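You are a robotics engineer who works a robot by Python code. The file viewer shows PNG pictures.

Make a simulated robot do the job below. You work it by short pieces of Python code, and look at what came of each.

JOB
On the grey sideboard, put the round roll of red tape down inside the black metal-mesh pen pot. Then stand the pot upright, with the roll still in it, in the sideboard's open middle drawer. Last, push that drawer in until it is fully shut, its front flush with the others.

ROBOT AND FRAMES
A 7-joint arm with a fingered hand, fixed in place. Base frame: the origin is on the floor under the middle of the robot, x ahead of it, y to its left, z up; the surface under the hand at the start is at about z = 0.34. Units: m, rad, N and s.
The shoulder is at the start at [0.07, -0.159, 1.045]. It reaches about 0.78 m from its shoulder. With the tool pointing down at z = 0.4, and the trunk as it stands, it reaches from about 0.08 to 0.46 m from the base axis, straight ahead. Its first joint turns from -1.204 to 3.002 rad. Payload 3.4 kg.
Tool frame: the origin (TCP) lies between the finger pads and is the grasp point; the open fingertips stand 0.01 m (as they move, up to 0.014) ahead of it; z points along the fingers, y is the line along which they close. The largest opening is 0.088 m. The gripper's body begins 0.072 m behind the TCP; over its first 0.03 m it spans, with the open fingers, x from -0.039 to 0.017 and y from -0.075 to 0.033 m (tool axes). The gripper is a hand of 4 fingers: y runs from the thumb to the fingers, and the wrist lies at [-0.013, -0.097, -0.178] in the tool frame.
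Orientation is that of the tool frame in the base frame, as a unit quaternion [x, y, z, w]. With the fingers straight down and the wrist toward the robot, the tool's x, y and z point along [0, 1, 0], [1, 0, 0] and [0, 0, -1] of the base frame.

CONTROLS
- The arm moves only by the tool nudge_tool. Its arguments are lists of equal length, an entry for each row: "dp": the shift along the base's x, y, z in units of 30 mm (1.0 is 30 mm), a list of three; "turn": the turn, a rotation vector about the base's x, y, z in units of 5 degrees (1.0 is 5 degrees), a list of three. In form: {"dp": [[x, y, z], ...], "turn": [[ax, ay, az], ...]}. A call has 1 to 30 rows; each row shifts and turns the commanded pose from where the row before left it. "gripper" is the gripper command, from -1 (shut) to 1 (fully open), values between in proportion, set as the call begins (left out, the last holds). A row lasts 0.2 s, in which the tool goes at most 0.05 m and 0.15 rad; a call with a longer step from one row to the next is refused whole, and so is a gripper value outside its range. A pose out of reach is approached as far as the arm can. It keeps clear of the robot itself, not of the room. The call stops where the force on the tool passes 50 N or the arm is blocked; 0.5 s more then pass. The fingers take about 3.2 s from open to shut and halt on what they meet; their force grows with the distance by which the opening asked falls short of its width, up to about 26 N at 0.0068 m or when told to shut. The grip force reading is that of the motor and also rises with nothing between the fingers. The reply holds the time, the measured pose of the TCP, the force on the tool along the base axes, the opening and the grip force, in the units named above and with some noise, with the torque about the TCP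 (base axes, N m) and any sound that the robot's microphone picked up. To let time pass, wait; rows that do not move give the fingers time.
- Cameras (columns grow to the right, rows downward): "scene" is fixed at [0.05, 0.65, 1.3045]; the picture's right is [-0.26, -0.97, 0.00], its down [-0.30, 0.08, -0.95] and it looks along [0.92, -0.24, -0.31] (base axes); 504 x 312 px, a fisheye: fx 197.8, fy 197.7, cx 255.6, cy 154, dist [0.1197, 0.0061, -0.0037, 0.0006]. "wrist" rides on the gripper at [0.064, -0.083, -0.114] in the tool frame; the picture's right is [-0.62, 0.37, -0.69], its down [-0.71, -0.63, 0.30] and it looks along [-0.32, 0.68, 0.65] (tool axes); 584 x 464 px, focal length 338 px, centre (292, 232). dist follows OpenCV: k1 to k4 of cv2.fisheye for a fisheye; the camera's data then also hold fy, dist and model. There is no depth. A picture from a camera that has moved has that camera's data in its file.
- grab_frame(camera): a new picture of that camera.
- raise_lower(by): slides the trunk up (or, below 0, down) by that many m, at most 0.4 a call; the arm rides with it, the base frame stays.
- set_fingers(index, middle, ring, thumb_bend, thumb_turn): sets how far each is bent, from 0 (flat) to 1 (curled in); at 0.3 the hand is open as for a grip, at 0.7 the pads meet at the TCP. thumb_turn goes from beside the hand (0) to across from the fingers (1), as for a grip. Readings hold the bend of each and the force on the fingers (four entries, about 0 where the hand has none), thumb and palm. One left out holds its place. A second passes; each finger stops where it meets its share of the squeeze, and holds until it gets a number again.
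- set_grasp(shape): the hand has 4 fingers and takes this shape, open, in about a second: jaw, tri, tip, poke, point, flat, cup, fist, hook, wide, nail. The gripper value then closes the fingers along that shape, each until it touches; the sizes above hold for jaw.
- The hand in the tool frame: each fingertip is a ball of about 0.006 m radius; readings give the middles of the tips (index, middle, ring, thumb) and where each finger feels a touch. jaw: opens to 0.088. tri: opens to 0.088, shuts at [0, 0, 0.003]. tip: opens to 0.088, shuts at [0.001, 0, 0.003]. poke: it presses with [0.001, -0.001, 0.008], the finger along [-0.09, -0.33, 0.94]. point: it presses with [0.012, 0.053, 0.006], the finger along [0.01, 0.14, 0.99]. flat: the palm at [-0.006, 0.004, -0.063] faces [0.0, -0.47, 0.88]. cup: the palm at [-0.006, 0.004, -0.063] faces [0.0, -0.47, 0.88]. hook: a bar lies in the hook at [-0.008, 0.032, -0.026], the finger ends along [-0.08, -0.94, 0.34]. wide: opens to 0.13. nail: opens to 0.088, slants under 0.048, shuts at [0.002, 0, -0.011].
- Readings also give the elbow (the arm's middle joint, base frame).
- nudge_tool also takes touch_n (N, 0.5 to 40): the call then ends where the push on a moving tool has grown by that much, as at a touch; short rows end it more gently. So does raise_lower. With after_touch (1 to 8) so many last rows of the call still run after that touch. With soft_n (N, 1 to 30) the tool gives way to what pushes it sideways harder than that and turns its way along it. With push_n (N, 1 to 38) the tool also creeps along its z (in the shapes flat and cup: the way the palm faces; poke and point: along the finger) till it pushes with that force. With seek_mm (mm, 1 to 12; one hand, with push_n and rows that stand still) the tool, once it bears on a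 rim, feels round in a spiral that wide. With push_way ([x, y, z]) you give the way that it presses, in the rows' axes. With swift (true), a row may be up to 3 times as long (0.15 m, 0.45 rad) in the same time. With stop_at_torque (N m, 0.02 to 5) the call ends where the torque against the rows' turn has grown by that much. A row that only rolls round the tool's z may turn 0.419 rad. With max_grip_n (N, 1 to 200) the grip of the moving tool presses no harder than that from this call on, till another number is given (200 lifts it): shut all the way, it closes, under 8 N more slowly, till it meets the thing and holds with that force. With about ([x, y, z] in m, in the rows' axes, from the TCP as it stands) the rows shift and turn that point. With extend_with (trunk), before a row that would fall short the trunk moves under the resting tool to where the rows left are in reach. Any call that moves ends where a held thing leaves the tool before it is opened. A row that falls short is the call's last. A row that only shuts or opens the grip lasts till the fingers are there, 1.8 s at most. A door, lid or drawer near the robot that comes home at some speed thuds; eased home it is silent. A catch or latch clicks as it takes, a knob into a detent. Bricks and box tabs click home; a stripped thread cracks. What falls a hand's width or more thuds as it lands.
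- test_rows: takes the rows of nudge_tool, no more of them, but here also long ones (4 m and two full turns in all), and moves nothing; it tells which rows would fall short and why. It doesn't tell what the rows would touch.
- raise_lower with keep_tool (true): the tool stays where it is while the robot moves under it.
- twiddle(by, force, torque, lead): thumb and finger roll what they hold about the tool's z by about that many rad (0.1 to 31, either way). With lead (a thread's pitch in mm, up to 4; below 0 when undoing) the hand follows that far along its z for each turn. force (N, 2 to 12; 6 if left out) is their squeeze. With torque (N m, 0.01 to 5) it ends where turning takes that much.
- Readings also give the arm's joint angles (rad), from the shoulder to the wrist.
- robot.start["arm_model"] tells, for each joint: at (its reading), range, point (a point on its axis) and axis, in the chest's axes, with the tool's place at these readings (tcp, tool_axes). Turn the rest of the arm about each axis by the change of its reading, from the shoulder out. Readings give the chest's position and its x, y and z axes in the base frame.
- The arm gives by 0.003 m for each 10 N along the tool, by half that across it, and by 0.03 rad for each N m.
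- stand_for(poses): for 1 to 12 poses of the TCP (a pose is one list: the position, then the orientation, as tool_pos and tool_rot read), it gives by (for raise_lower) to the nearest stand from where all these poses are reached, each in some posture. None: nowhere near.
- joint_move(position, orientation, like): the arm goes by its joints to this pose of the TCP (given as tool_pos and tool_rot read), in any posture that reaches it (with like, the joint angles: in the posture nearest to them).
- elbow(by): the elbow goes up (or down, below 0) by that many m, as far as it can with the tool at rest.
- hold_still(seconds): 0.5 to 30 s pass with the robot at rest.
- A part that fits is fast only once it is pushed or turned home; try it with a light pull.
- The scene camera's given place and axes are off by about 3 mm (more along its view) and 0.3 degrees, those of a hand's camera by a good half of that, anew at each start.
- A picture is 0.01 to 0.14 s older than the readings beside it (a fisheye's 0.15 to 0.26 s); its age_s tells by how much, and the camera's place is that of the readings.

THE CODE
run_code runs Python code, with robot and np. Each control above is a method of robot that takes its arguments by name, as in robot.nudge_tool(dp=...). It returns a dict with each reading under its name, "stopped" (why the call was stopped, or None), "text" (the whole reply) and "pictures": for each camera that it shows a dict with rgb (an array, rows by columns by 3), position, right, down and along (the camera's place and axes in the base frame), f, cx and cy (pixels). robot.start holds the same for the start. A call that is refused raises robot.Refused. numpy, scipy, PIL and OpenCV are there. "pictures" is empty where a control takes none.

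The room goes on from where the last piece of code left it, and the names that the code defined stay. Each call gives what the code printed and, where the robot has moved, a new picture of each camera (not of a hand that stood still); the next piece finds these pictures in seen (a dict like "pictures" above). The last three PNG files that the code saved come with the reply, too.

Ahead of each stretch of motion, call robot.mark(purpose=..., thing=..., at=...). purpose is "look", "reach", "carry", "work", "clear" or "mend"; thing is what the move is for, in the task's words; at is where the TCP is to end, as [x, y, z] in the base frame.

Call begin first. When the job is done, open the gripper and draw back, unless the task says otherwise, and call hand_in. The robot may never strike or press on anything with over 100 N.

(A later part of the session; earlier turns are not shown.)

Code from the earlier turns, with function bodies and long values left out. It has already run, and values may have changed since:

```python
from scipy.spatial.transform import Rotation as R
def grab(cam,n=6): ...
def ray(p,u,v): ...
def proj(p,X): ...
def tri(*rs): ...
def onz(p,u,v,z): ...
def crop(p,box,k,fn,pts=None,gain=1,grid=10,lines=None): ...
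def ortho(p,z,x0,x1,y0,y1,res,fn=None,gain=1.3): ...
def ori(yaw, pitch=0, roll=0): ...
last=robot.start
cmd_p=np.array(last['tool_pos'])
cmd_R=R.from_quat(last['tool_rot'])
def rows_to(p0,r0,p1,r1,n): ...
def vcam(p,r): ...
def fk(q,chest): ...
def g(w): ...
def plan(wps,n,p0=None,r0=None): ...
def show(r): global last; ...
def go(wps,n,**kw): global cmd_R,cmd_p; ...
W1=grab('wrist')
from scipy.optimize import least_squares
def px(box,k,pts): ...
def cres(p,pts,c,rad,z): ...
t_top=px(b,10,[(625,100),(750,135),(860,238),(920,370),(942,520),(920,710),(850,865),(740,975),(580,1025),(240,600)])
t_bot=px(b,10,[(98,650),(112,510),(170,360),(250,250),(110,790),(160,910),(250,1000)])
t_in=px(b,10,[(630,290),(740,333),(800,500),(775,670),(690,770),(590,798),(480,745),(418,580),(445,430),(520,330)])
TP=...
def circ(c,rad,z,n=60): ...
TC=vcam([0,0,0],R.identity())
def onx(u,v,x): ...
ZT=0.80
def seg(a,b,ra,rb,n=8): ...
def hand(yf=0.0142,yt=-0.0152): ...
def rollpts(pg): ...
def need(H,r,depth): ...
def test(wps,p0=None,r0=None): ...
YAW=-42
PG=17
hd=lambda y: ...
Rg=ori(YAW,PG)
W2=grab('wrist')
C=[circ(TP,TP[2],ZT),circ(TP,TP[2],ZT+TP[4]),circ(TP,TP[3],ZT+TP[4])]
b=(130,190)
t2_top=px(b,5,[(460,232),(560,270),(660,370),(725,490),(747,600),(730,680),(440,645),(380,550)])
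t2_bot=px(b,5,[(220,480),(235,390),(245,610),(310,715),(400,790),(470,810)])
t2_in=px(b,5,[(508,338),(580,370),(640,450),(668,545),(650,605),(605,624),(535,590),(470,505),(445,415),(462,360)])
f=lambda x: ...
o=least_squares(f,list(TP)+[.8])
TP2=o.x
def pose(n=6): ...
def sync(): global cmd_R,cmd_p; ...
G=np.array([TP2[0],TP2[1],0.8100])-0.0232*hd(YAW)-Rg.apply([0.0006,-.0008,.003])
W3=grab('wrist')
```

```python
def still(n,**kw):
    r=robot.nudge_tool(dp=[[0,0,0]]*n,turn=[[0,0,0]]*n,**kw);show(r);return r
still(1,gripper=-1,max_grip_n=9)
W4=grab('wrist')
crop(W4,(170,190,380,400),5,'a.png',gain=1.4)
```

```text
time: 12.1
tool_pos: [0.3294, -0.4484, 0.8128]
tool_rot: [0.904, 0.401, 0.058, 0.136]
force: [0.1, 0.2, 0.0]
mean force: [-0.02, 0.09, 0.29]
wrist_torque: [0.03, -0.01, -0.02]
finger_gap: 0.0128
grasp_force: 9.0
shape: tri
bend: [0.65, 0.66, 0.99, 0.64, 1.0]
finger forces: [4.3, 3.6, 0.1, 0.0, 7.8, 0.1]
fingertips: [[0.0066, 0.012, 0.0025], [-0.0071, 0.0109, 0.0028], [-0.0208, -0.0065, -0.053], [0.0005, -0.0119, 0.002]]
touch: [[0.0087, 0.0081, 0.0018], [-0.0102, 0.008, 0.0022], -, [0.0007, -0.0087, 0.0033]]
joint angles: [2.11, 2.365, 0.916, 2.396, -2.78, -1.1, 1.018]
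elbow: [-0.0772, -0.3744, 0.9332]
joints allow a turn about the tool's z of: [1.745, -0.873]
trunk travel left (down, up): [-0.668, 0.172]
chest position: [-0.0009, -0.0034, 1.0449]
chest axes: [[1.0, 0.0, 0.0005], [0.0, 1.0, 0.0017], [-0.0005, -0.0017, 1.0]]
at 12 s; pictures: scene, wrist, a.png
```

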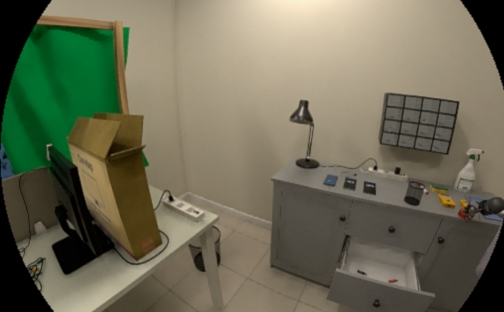

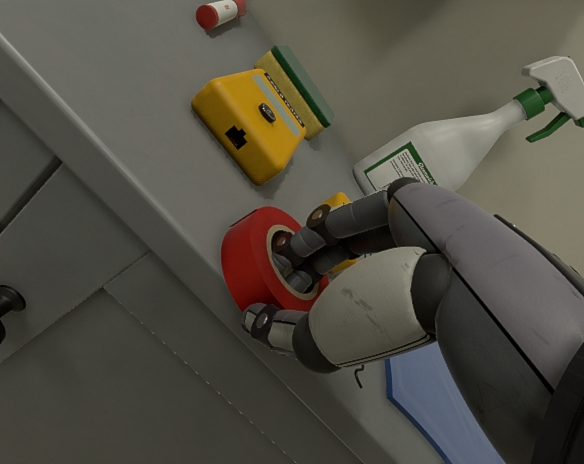

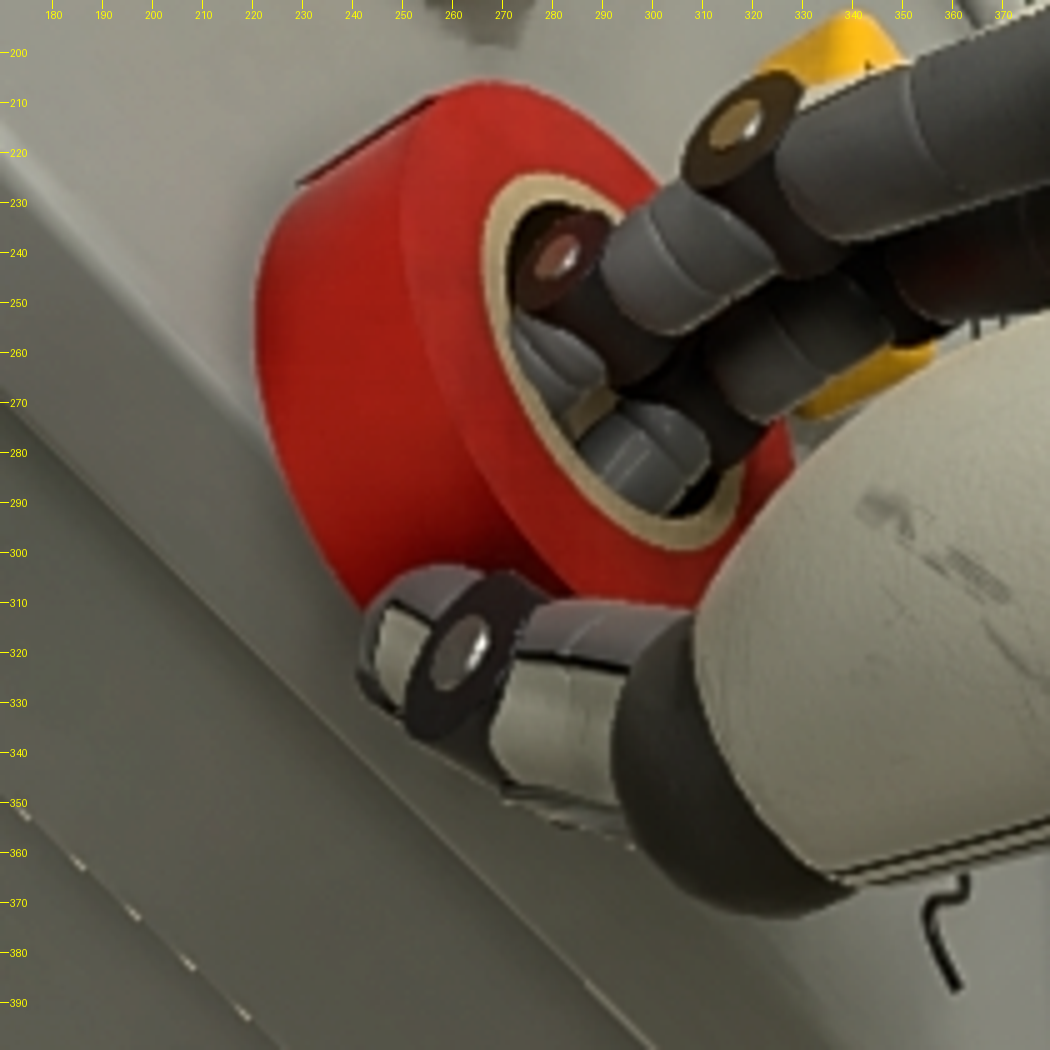

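```python
for nm,u,v,x in [('i DIP',280.5,240.3,.0135),('i PIP',316.5,214.2,.0155),('t IP',261.5,320,.009),('t MCP',325,339,0.0005)]:
    print(nm,*onx(u,v,x))
def hand2():
    H=[]
    for xt,xm in ((0.0066,0.011),(-0.0071,-0.008)):
        H+=seg([xt,.012,.003],[xt,.0185,-.0105],.006,.0063)+seg([xt,.0185,-.0105],[(xt+xm)/2,.024,-.031],.0063,.007)+seg([(xt+xm)/2,.024,-.031],[xm,.019,-.068],.007,.0085)
    H+=seg([0,-.012,.002],[0,-.0225,-.0165],.007,.0075)+seg([0,-.0225,-.0165],[0,-.0285,-.042],.0075,.0095)+seg([0,-.0285,-.042],[0,-.019,-.076],.0105,.016)
    H+=seg([-.028,.017,-.069],[-.025,.010,-.034],.0085,.007)+seg([-.025,.010,-.034],[-.022,-.008,-.038],.007,.0063)
    return np.array(H)
sync()
rc=np.array([TP2[0],TP2[1]])
RP=cmd_R.inv().apply(np.r_[circ(rc,.031,.8013),circ(rc,.031,.8203)]-cmd_p)
H=np.r_[hand2(),np.c_[RP,np.zeros(len(RP))]]
for ro in (0,-6,6):
  for p in (-14,-18,-22,-26,-30):
    print(ro,p,[(d,float(round(need(H,ori(0,p,ro),d)[0]*1000,1)),round(94+need(H,ori(0,p,ro),d)[2]*1000)) for d in (0.005,.015,.025,.035,.045)])
```

```text
i DIP [ 0.0135  0.0203 -0.0064] 0.465
i PIP [ 0.0155  0.0258 -0.0282] 0.432
t IP [ 0.009  -0.024  -0.0179] 0.358
t MCP [ 0.0005 -0.0288 -0.0432] 0.307
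0 -14 [(0.005, 35.1, 52), (0.015, 36.5, 42), (0.025, 37.5, 32), (0.035, 37.8, 22), (0.045, 38.5, 12)]
0 -18 [(0.005, 34.1, 49), (0.015, 35.2, 39), (0.025, 35.9, 29), (0.035, 35.9, 19), (0.045, 37.1, 9)]
0 -22 [(0.005, 33.4, 47), (0.015, 34.0, 37), (0.025, 34.5, 27), (0.035, 35.5, 17), (0.045, 37.6, 7)]
0 -26 [(0.005, 32.8, 44), (0.015, 33.1, 34), (0.025, 33.9, 24), (0.035, 36.4, 14), (0.045, 39.1, 4)]
0 -30 [(0.005, 32.4, 42), (0.015, 32.4, 32), (0.025, 34.5, 22), (0.035, 37.6, 12), (0.045, 41.3, 2)]
-6 -14 [(0.005, 35.1, 52), (0.015, 36.6, 42), (0.025, 37.6, 32), (0.035, 38.0, 22), (0.045, 39.0, 12)]
-6 -18 [(0.005, 34.1, 49), (0.015, 35.2, 39), (0.025, 36.0, 29), (0.035, 36.0, 19), (0.045, 36.8, 9)]
-6 -22 [(0.005, 33.4, 47), (0.015, 34.0, 37), (0.025, 34.6, 27), (0.035, 35.6, 17), (0.045, 37.3, 7)]
-6 -26 [(0.005, 32.8, 44), (0.015, 33.1, 34), (0.025, 34.4, 24), (0.035, 36.2, 14), (0.045, 38.8, 4)]
-6 -30 [(0.005, 32.4, 42), (0.015, 32.9, 32), (0.025, 35.2, 22), (0.035, 37.6, 12), (0.045, 40.5, 2)]
6 -14 [(0.005, 35.1, 52), (0.015, 36.6, 42), (0.025, 37.7, 32), (0.035, 38.3, 22), (0.045, 39.8, 12)]
6 -18 [(0.005, 34.2, 49), (0.015, 35.3, 39), (0.025, 36.4, 29), (0.035, 37.5, 19), (0.045, 39.2, 9)]
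6 -22 [(0.005, 33.4, 47), (0.015, 34.0, 37), (0.025, 35.7, 27), (0.035, 37.6, 17), (0.045, 40.3, 7)]
6 -26 [(0.005, 32.8, 44), (0.015, 33.1, 34), (0.025, 35.8, 24), (0.035, 38.8, 14), (0.045, 42.0, 4)]
6 -30 [(0.005, 32.4, 42), (0.015, 32.7, 32), (0.025, 37.0, 22), (0.035, 40.5, 12), (0.045, 44.3, 2)]
at 12 s; pictures: none, as the robot has not moved
```

```python
YI=-30;Ri=ori(YI,-24,-2)
rad,c,low=need(H,Ri,0.028);print(rad,c,low)
PC=np.array([0.5630,-0.3088]);ZR=0.8980
A=np.r_[PC-c,ZR+0.060];print(A)
robot.mark(purpose='carry',thing='roll of red tape',at=[round(A[0],3),round(A[1],3),0.87])
sync();p0=cmd_p.copy()
wps=[(p0+[0,0,.035],Rg),(p0+[0.03,0.015,.11],ori(-41,10)),([0.45,-0.37,0.972],ori(-35,-10)),(A,Ri)]
dp,tn=plan(wps,22);print(robot.test_rows(dp=dp,turn=tn)['text'])
r=go(wps,22)
W5=grab('wrist');S5=grab('scene',10)
C=[circ(PC,.0407,ZR),circ(PC,.0405,.801)]
crop(W5,(60,150,400,464),3,'a.png',gain=1.6,lines=[proj(W5,c_) for c_ in C]+[proj(TC,RP[:60]),proj(TC,RP[60:])],grid=20)
crop(S5,(385,125,475,215),11,'b.png',gain=1.6)
```

```text
0.034148377460769846 [ 0.0113 -0.0061] -0.07151803861534611
[ 0.5517 -0.3027  0.958 ]
every row is in reach
fingertips at the last pose, as now bent (base frame): [[0.564, -0.302, 0.95], [0.556, -0.315, 0.951], [0.556, -0.328, 1.008], [0.542, -0.297, 0.961]]
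time: 17.9
tool_pos: [0.5519, -0.3038, 0.9572]
tool_rot: [0.845, 0.494, -0.116, -0.169]
force: [-0.2, 0.9, -0.5]
wrist_torque: [0.03, -0.01, 0.01]
finger_gap: 0.0109
grasp_force: 9.0
shape: tri
bend: [0.65, 0.66, 1.0, 0.65, 1.0]
finger forces: [4.2, 3.6, 0.0, 0.0, 7.4, 0.1]
fingertips: [[0.0076, 0.0108, 0.0038], [-0.0071, 0.0109, 0.0028], [-0.0209, -0.0028, -0.0556], [-0.0001, -0.0121, 0.0018]]
touch: [[0.0089, 0.0081, 0.0018], [-0.0098, 0.0074, 0.0023], -, [0.0, -0.0076, 0.004]]
joint angles: [2.04, 0.902, 1.206, 1.25, -1.494, -1.532, 0.805]
elbow: [0.2476, -0.3628, 1.1211]
joints allow a turn about the tool's z of: [1.222, -1.396]
trunk travel left (down, up): [-0.668, 0.172]
chest position: [0.0009, -0.0018, 1.0435]
chest axes: [[1.0, 0.0, -0.0008], [0.0, 1.0, 0.0016], [0.0008, -0.0016, 1.0]]
err [ 0.0002 -0.0011 -0.0008] [-0.0595 -0.4388  0.1692]
at 18 s; pictures: scene, wrist, a.png, b.png
```

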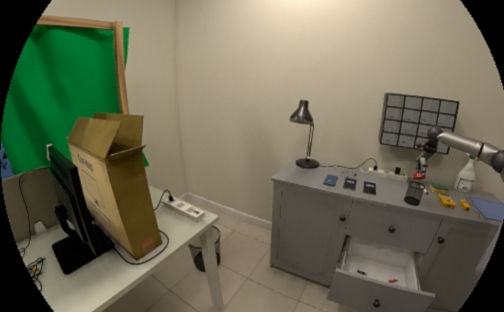

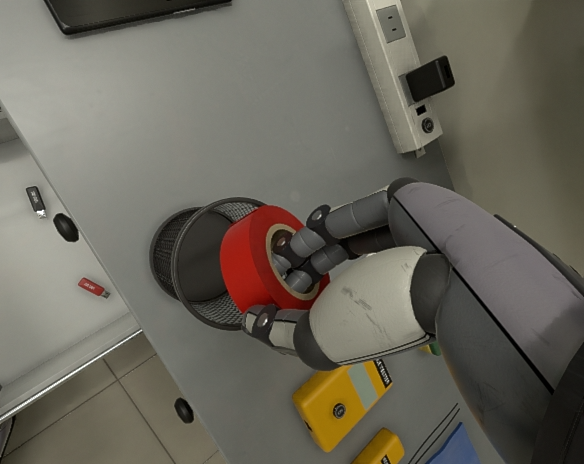

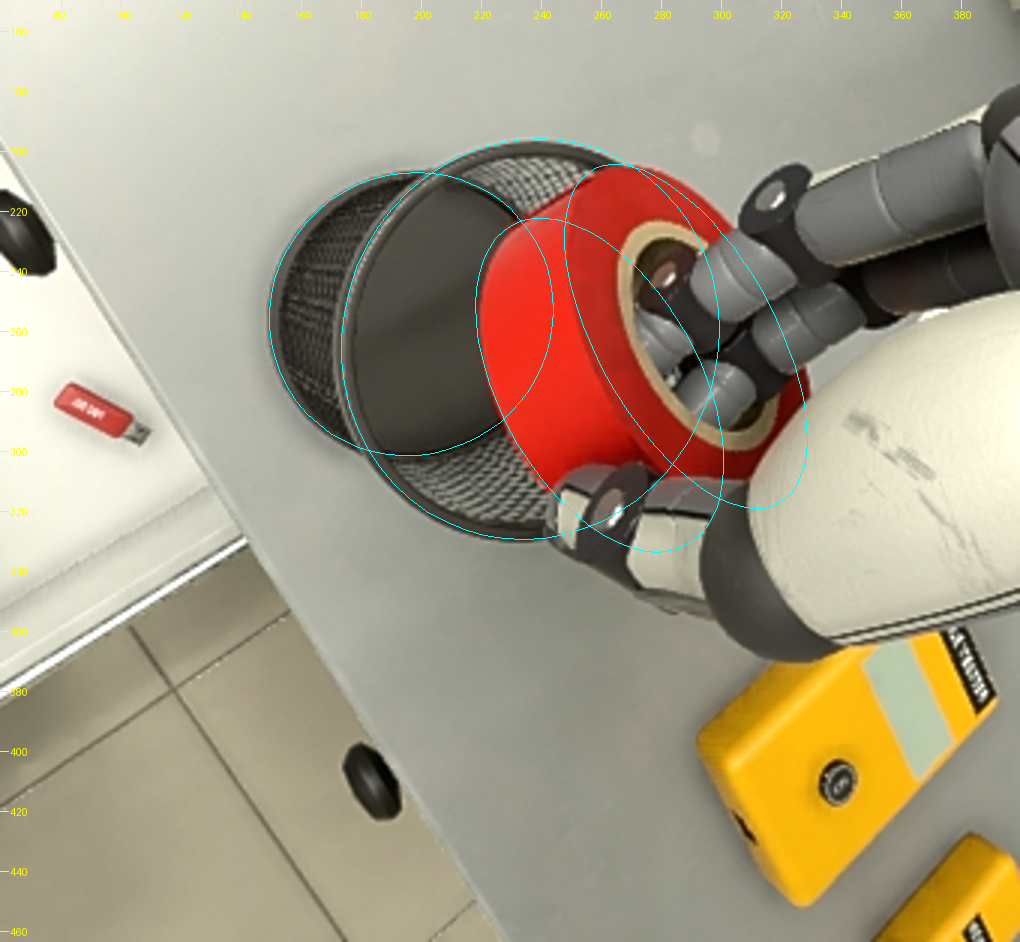

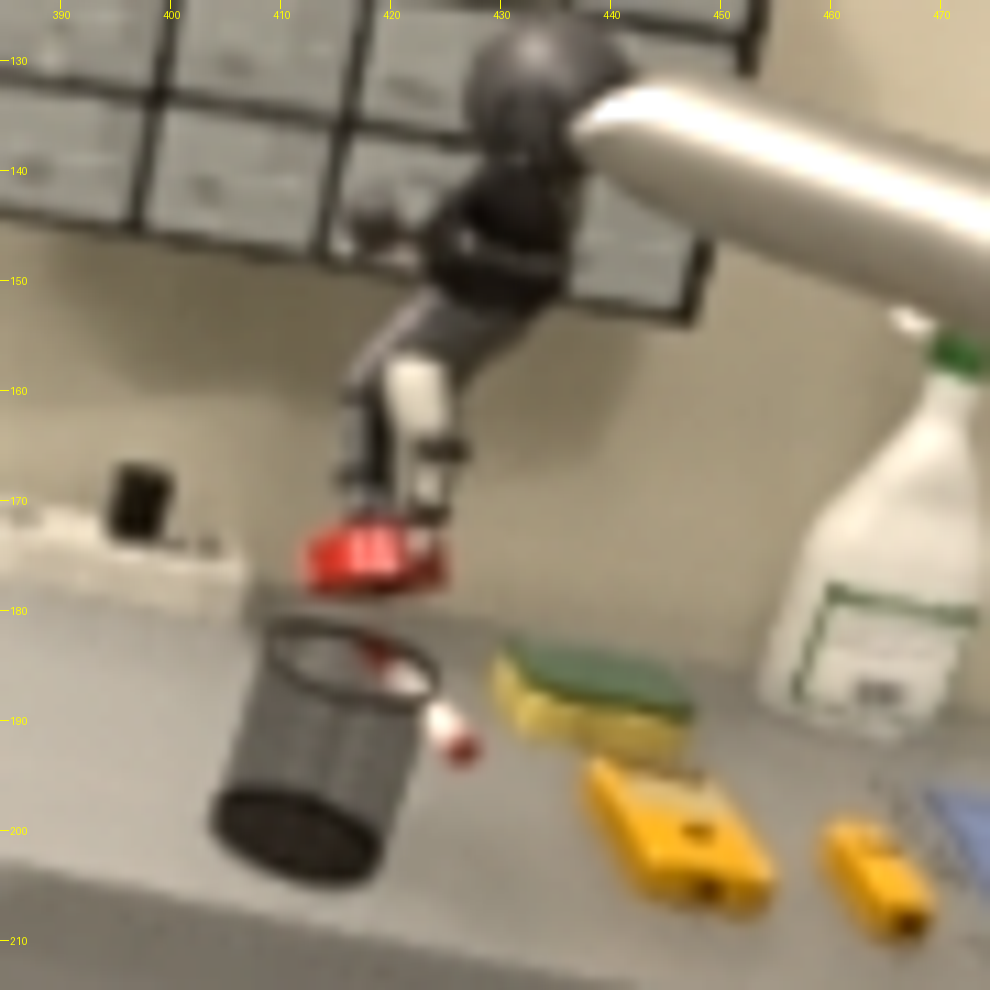

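```python
sync()
B=np.r_[A[:2]+[-0.0006,0.0002],0.870]
r=go([(np.r_[B[:2],0.93],Ri),(B,Ri)],12,touch_n=2.5)
W6=grab('wrist');S6=grab('scene',10)
crop(W6,(130,150,420,440),4,'a.png',gain=1.6,lines=[proj(W6,c_) for c_ in C],grid=20)
crop(S6,(385,135,465,215),12,'b.png',gain=1.6)
```

```text
time: 22.2
tool_pos: [0.5521, -0.302, 0.8762]
tool_rot: [0.844, 0.493, -0.12, -0.174]
force: [0.7, -0.2, -1.1]
wrist_torque: [-0.01, 0.01, 0.02]
finger_gap: 0.0109
grasp_force: 9.2
shape: tri
bend: [0.65, 0.66, 1.0, 0.65, 1.0]
finger forces: [5.0, 6.1, 0.1, 0.0, 10.4, 0.1]
fingertips: [[0.0076, 0.0108, 0.0038], [-0.0071, 0.0109, 0.0028], [-0.0209, -0.0028, -0.0556], [-0.0002, -0.0124, 0.0027]]
touch: [[0.0094, 0.0075, 0.0022], [-0.0098, 0.0075, 0.0018], -, [0.0005, -0.0078, 0.0028]]
joint angles: [1.906, 0.939, 1.164, 1.325, -1.539, -1.37, 0.867]
elbow: [0.2522, -0.3687, 1.0957]
joints allow a turn about the tool's z of: [1.222, -1.571]
trunk travel left (down, up): [-0.669, 0.171]
chest position: [0.0008, -0.0021, 1.0451]
chest axes: [[1.0, 0.0, -0.001], [0.0, 1.0, 0.0017], [0.001, -0.0017, 1.0]]
stopped in row 12: the force on the tool changed by as much as was asked; the commanded pose now lies on the row's line, as far along as the tool got
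err [0.001  0.0005 0.0062] [0.2052 0.2638 0.1394]
at 22 s; pictures: scene, wrist, a.png, b.png
```

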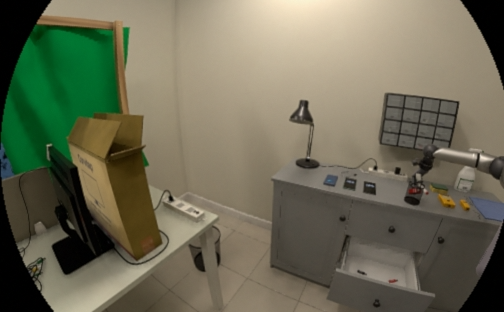

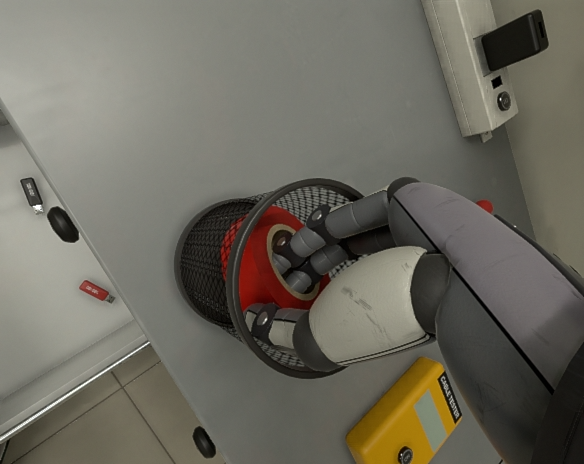

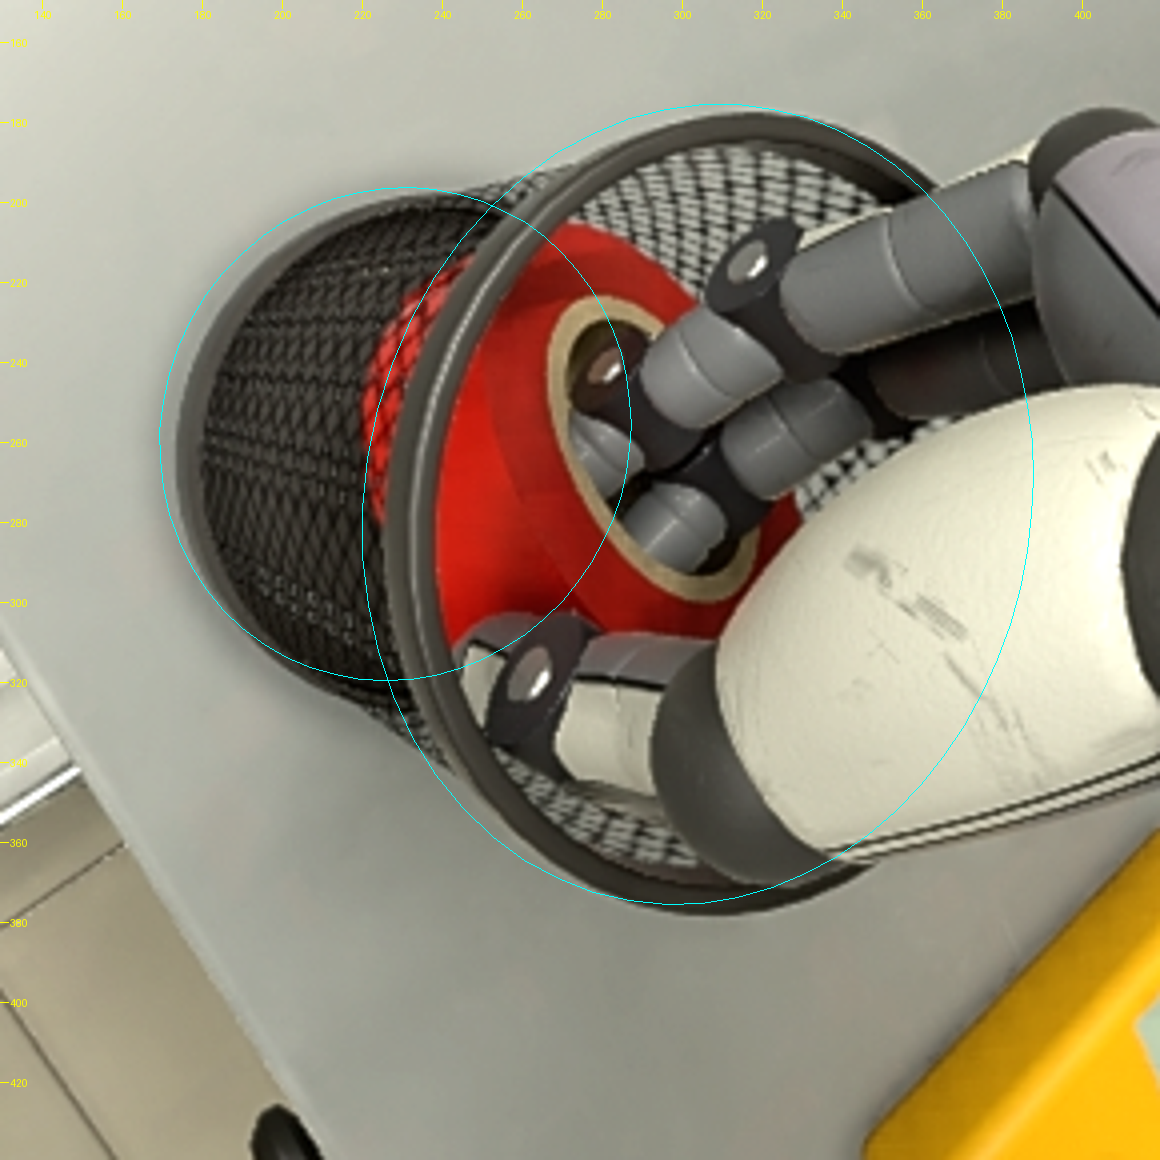

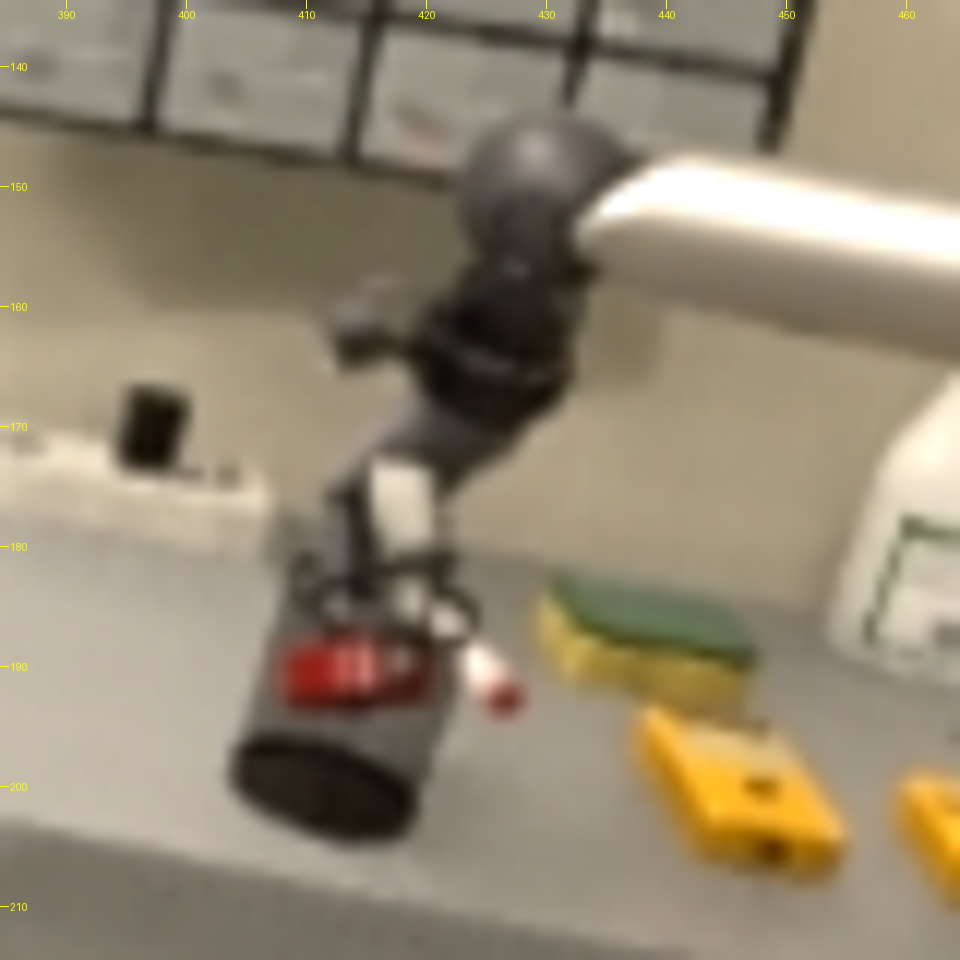

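```python
b=(130,150)
p6_top=px(b,4,[(760,113),(860,135),(920,175),(640,150),(405,520),(420,400),(490,265),(425,660),(520,830),(710,912),(830,885)])
p6_bot=px(b,4,[(178,450),(200,340),(270,245),(400,193),(205,570),(290,668)])
o=least_squares(lambda x:cres(W6,p6_top,x[:2],x[2],ZR),[.56,-.31,.04]);print(o.x,np.abs(o.fun).max());c6=o.x
o=least_squares(lambda x:cres(W6,p6_bot,x[:2],.0405,.803),[.56,-.31]);print(o.x,np.abs(o.fun).max())
sync()
P=cmd_R.apply(H[:,:3])+cmd_p
d=np.linalg.norm(P[:,:2]-c6[:2],axis=1)+H[:,3]
names=['i']*24+['m']*24+['t']*24+['r']*16+['roll']*120
for nm in ('i','m','t','r','roll'):
    k=[i for i in range(len(H)) if names[i]==nm and P[i,2]<ZR+.004]
    if k: j=max(k,key=lambda i:d[i]);print(nm,d[j].round(4),P[j])
k=[i for i in range(len(H)) if names[i]=='r'];print(np.c_[P[k],d[k]])
```

```text
[ 0.563  -0.3132  0.041 ] 0.000740181736443607
[ 0.5624 -0.3108] 0.0009624909818816141
i 0.0328 [ 0.5885 -0.311   0.8994]
m 0.0285 [ 0.5804 -0.3256  0.8999]
t 0.0367 [ 0.5405 -0.2947  0.9005]
roll 0.0365 [ 0.5897 -0.2882  0.8624]
[[ 0.5778 -0.3463  0.9329  0.0447]
 [ 0.5753 -0.3446  0.9287  0.0419]
 [ 0.5729 -0.3429  0.9246  0.0393]
 [ 0.5704 -0.3412  0.9204  0.0367]
 [ 0.568  -0.3395  0.9163  0.0343]
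 [ 0.5655 -0.3378  0.9121  0.0321]
 [ 0.563  -0.336   0.908   0.03  ]
 [ 0.5606 -0.3343  0.9038  0.0283]
 [ 0.5606 -0.3343  0.9038  0.0283]
 [ 0.559  -0.3329  0.9054  0.027 ]
 [ 0.5574 -0.3315  0.907   0.0259]
 [ 0.5558 -0.33    0.9085  0.025 ]
 [ 0.5542 -0.3286  0.9101  0.0243]
 [ 0.5525 -0.3271  0.9116  0.0239]
 [ 0.5509 -0.3257  0.9132  0.0238]
 [ 0.5493 -0.3243  0.9148  0.0239]]
at 22 s; pictures: none, as the robot has not moved
```

```python
robot.mark(purpose='clear',thing='roll of red tape',at=[0.555,-0.305,0.94])
show(robot.set_fingers(index=0.52,middle=0.52))
W7=grab('wrist');S7=grab('scene',10)
crop(W7,(130,150,420,440),4,'a.png',gain=1.6,lines=[proj(W7,c_) for c_ in C],grid=20)
crop(S7,(385,135,465,215),12,'b.png',gain=1.6)
```

```text
time: 23.7
tool_pos: [0.5518, -0.3026, 0.8787]
tool_rot: [0.844, 0.493, -0.12, -0.175]
force: [-0.7, 0.8, 2.1]
mean force: [-0.39, 0.14, 0.64]
wrist_torque: [0.07, 0.09, 0.01]
finger_gap: 0.015
grasp_force: 9.4
shape: fingers
bend: [0.56, 0.6, 1.0, 0.65, 1.0]
finger forces: [1.3, 9.5, 0.1, 0.1, 8.4, 0.1]
fingertips: [[0.0083, 0.0208, 0.0034], [-0.008, 0.0169, 0.0027], [-0.0209, -0.0028, -0.0556], [0.0002, -0.0079, 0.0024]]
touch: [[0.0131, 0.0195, 0.0019], [-0.0067, 0.043, -0.0408], -, [-0.0019, -0.0227, -0.0105]]
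joint angles: [1.908, 0.939, 1.166, 1.321, -1.536, -1.374, 0.862]
elbow: [0.2522, -0.3687, 1.0957]
trunk travel left (down, up): [-0.669, 0.171]
chest position: [0.0004, -0.0018, 1.0452]
chest axes: [[1.0, 0.0, -0.0005], [0.0, 1.0, 0.0014], [0.0005, -0.0014, 1.0]]
at 24 s; pictures: scene, wrist, a.png, b.png
```

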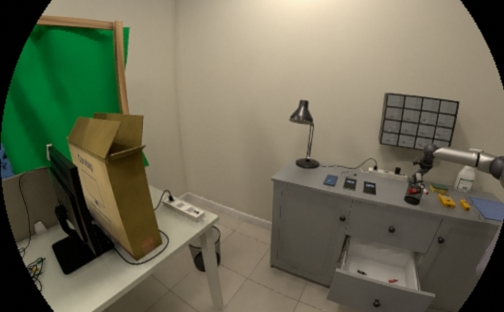

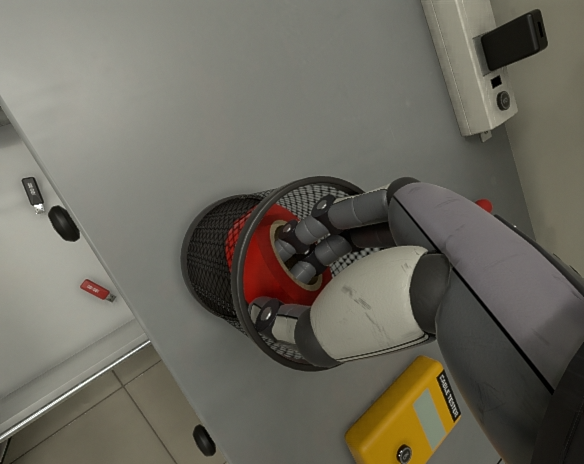

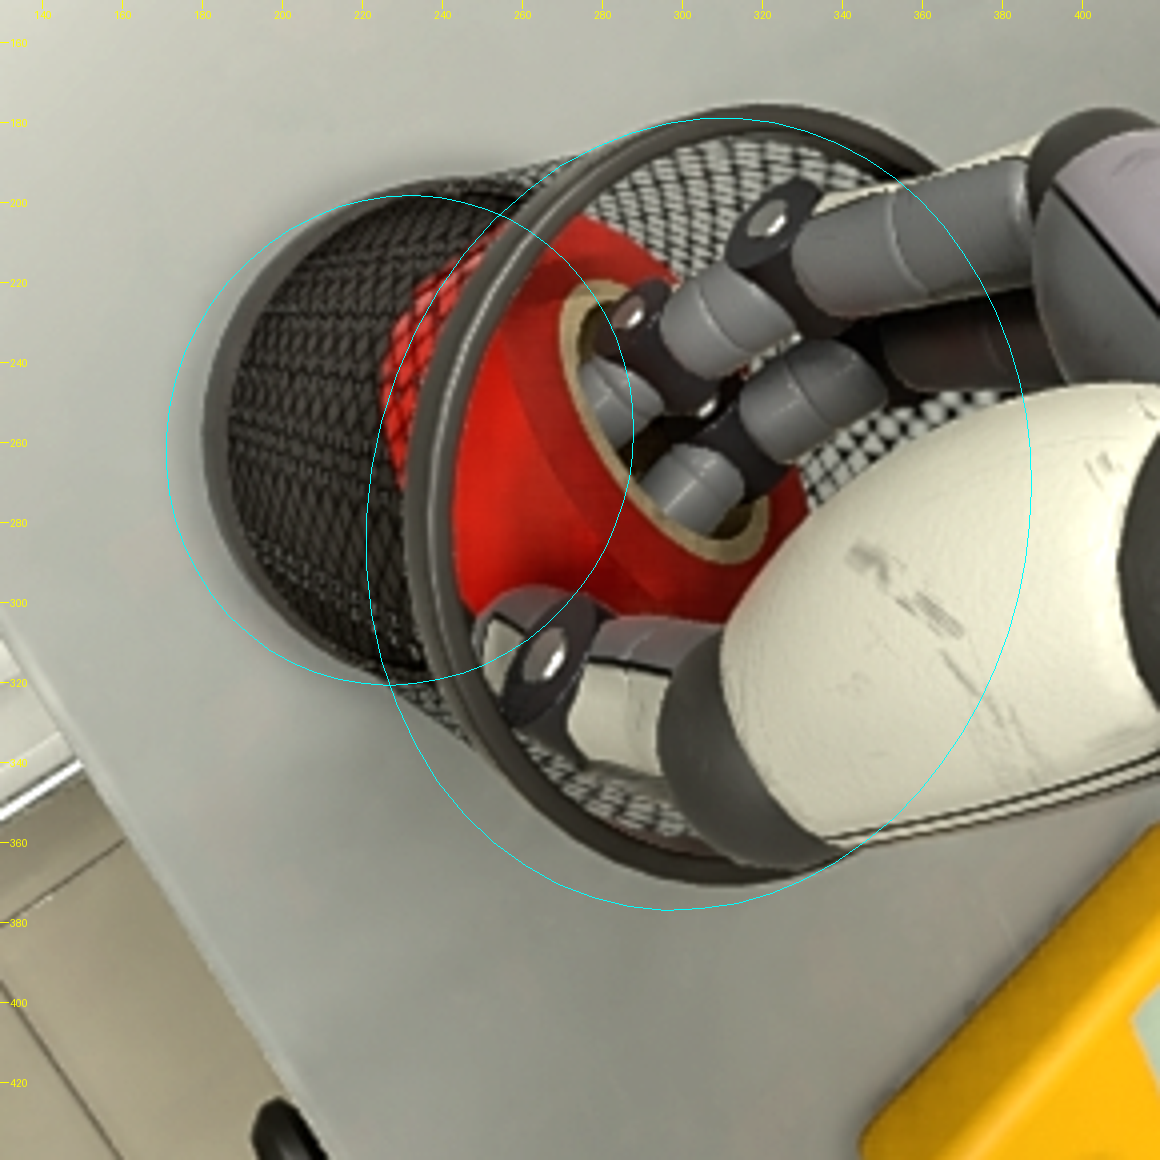

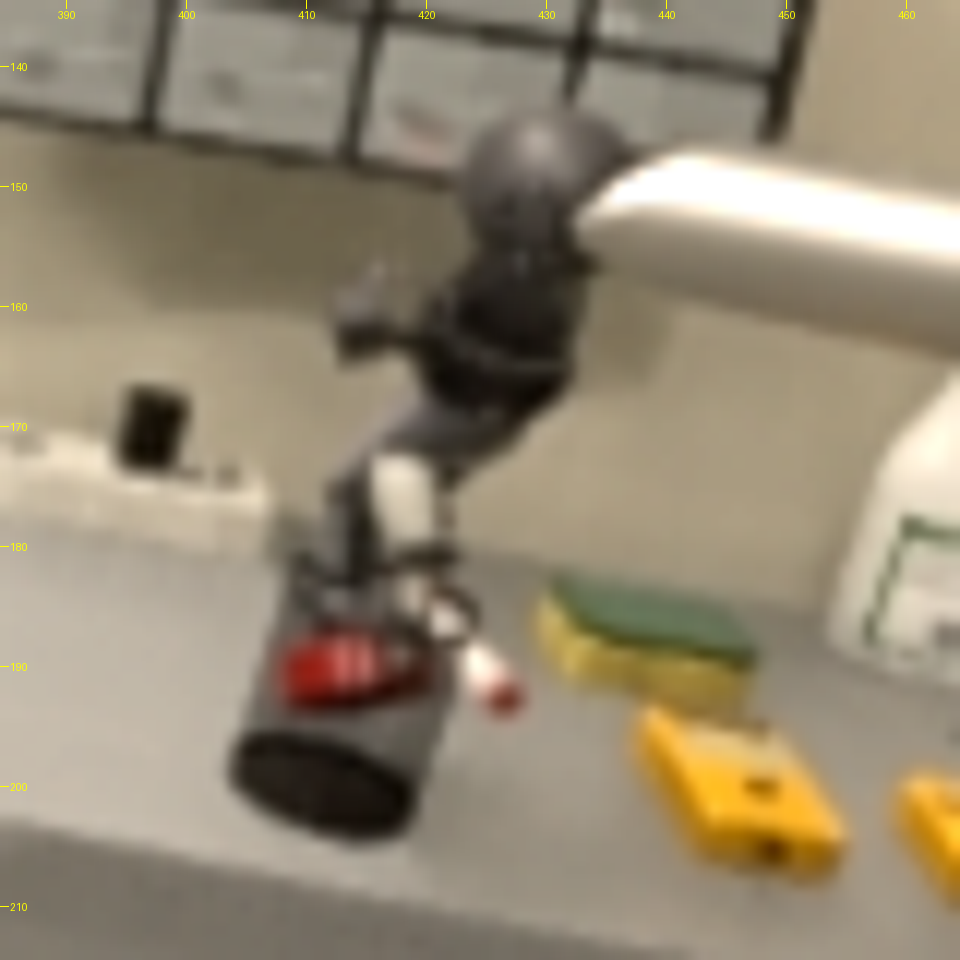

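```python
show(robot.set_fingers(index=0.42,middle=0.42))
W7=grab('wrist');S7=grab('scene',10)
crop(W7,(130,150,420,440),4,'a.png',gain=1.6,lines=[proj(W7,c_) for c_ in C],grid=20)
crop(S7,(385,135,465,215),12,'b.png',gain=1.6)
```

```text
time: 25.2
tool_pos: [0.5518, -0.3027, 0.8785]
tool_rot: [0.844, 0.493, -0.12, -0.175]
force: [0.4, -0.3, 1.3]
mean force: [-0.16, 0.11, 1.06]
wrist_torque: [0.07, 0.06, 0.02]
finger_gap: 0.0267
grasp_force: 8.0
shape: fingers
bend: [0.41, 0.53, 1.0, 0.74, 1.0]
finger forces: [4.4, 5.3, 0.0, 0.0, 7.0, 0.1]
fingertips: [[0.0117, 0.0368, 0.0037], [-0.0071, 0.0251, 0.0031], [-0.0209, -0.0028, -0.0556], [-0.0008, -0.0032, -0.0001]]
touch: [[0.0149, 0.042, -0.038], [-0.0099, 0.0475, -0.037], -, [0.0016, -0.0202, -0.012]]
joint angles: [1.908, 0.939, 1.166, 1.321, -1.536, -1.372, 0.862]
elbow: [0.2522, -0.3687, 1.0957]
trunk travel left (down, up): [-0.669, 0.171]
chest position: [0.0004, -0.0019, 1.0452]
chest axes: [[1.0, 0.0, -0.0006], [0.0, 1.0, 0.0015], [0.0006, -0.0015, 1.0]]
at 25 s; pictures: scene, wrist, a.png, b.png
```

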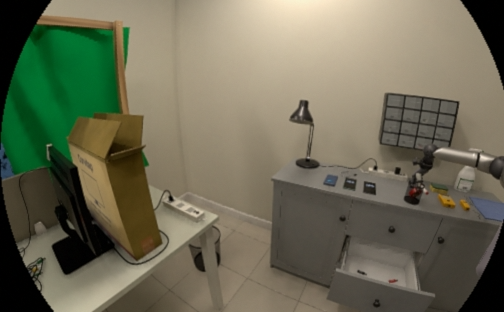

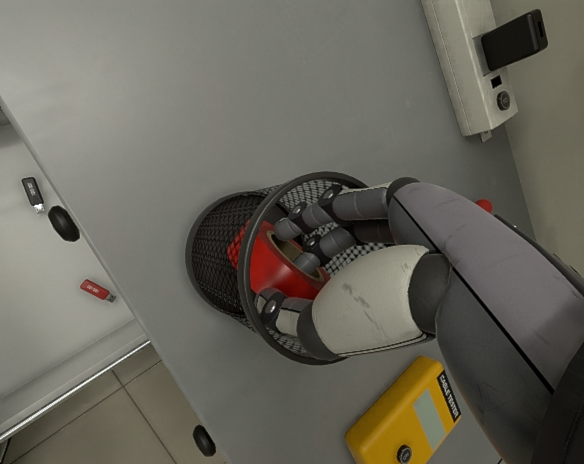

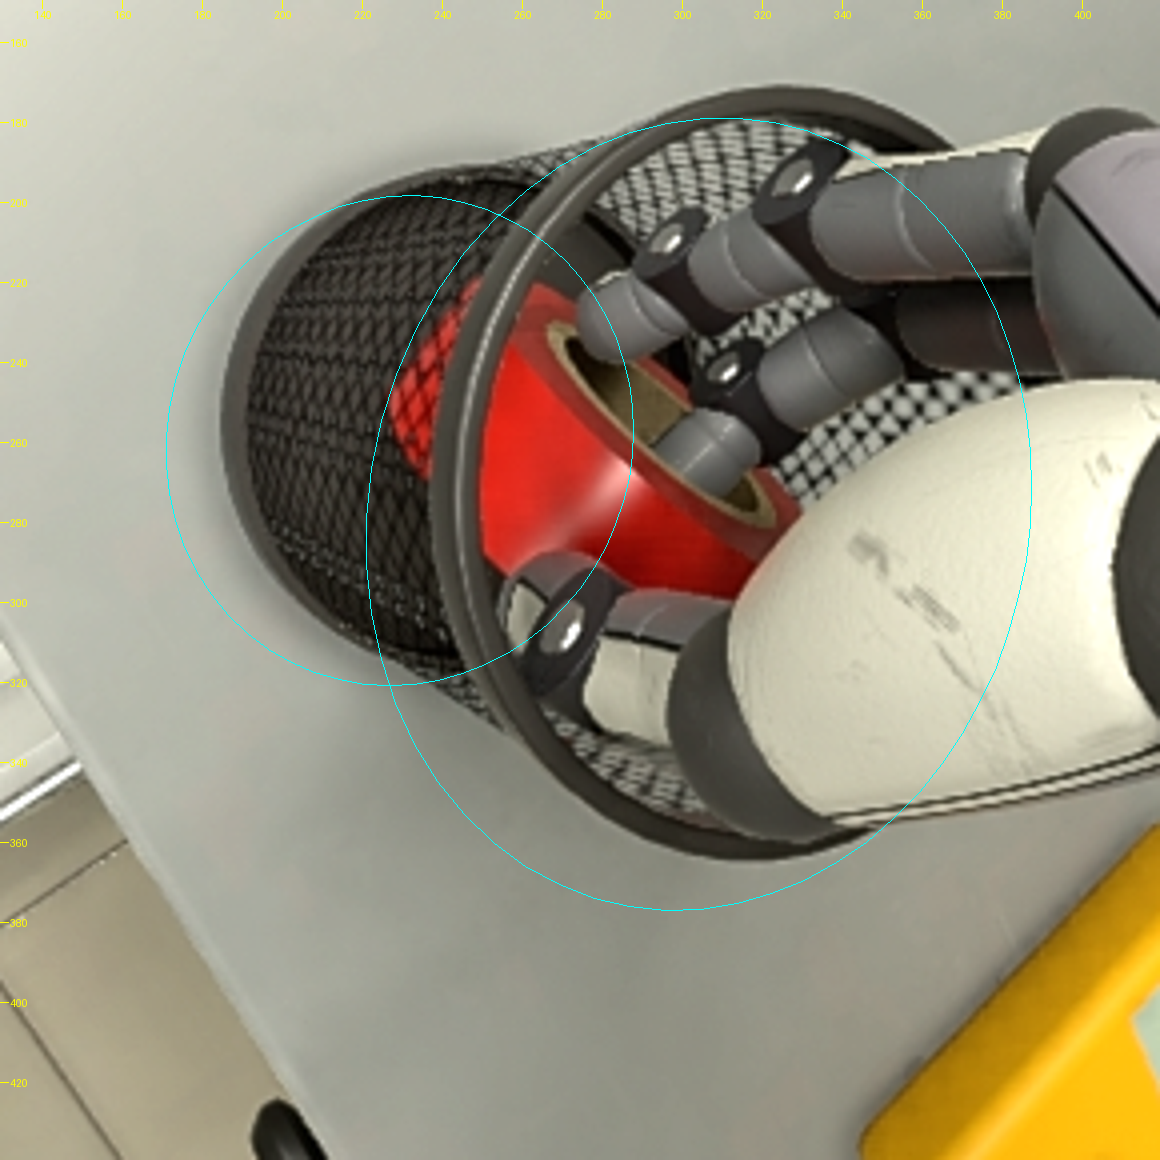

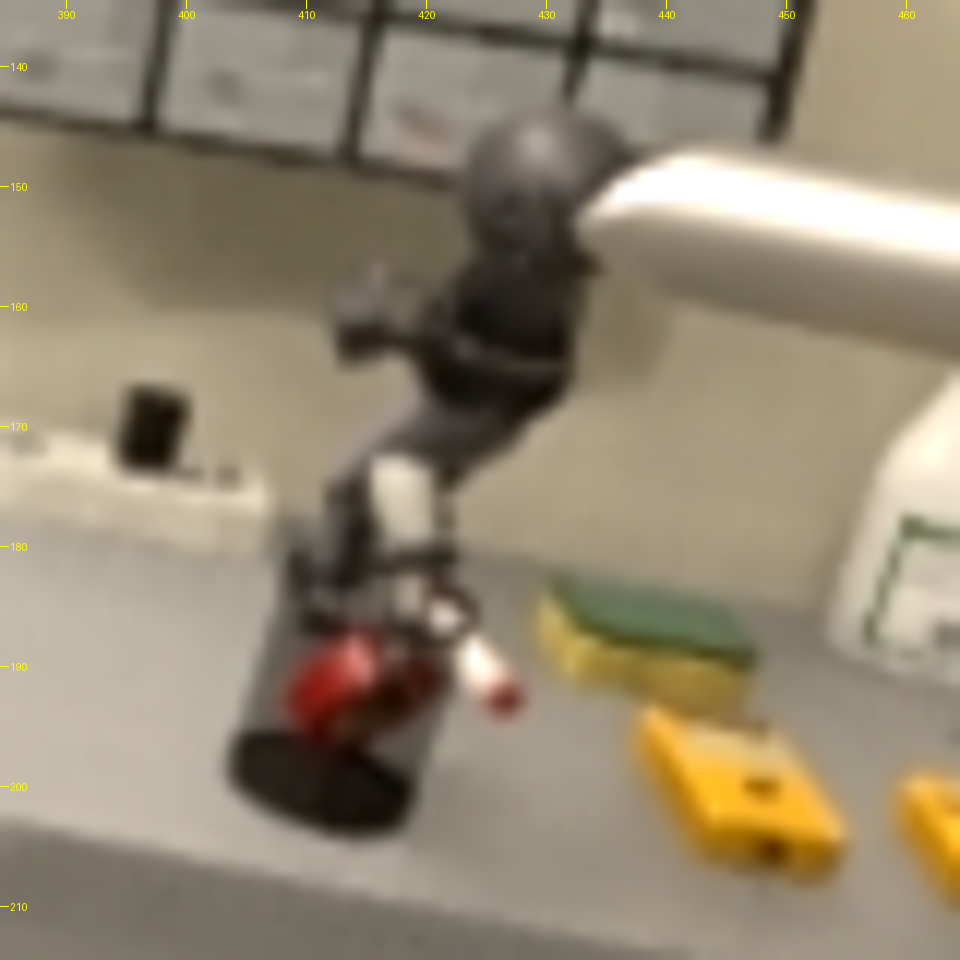

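```python
show(robot.set_fingers(middle=0.26,thumb_bend=0.6))
W7=grab('wrist');S7=grab('scene',10)
crop(W7,(130,150,420,440),4,'a.png',gain=1.6,lines=[proj(W7,c_) for c_ in C],grid=20)
crop(S7,(385,135,465,215),12,'b.png',gain=1.6)
```

```text
time: 26.2
tool_pos: [0.552, -0.3026, 0.8783]
tool_rot: [0.844, 0.493, -0.12, -0.175]
force: [0.0, 0.0, -0.3]
mean force: [-0.17, -0.33, 0.53]
wrist_torque: [0.03, 0.0, 0.0]
finger_gap: 0.024
grasp_force: 9.4
shape: fingers
bend: [0.42, 0.48, 1.0, 0.79, 1.0]
finger forces: [0.0, 9.7, 0.0, 0.0, 9.6, 0.1]
fingertips: [[0.01, 0.0351, 0.0034], [-0.0058, 0.0288, 0.0059], [-0.0209, -0.0028, -0.0556], [0.0016, -0.0019, -0.0019]]
touch: [-, [-0.009, 0.0469, -0.0381], -, [0.0008, -0.0197, -0.013]]
joint angles: [1.908, 0.939, 1.164, 1.323, -1.538, -1.372, 0.864]
elbow: [0.2522, -0.3687, 1.0957]
trunk travel left (down, up): [-0.669, 0.171]
chest position: [0.0006, -0.002, 1.0452]
chest axes: [[1.0, 0.0, -0.0008], [0.0, 1.0, 0.0016], [0.0008, -0.0016, 1.0]]
at 26 s; pictures: scene, wrist, a.png, b.png
```

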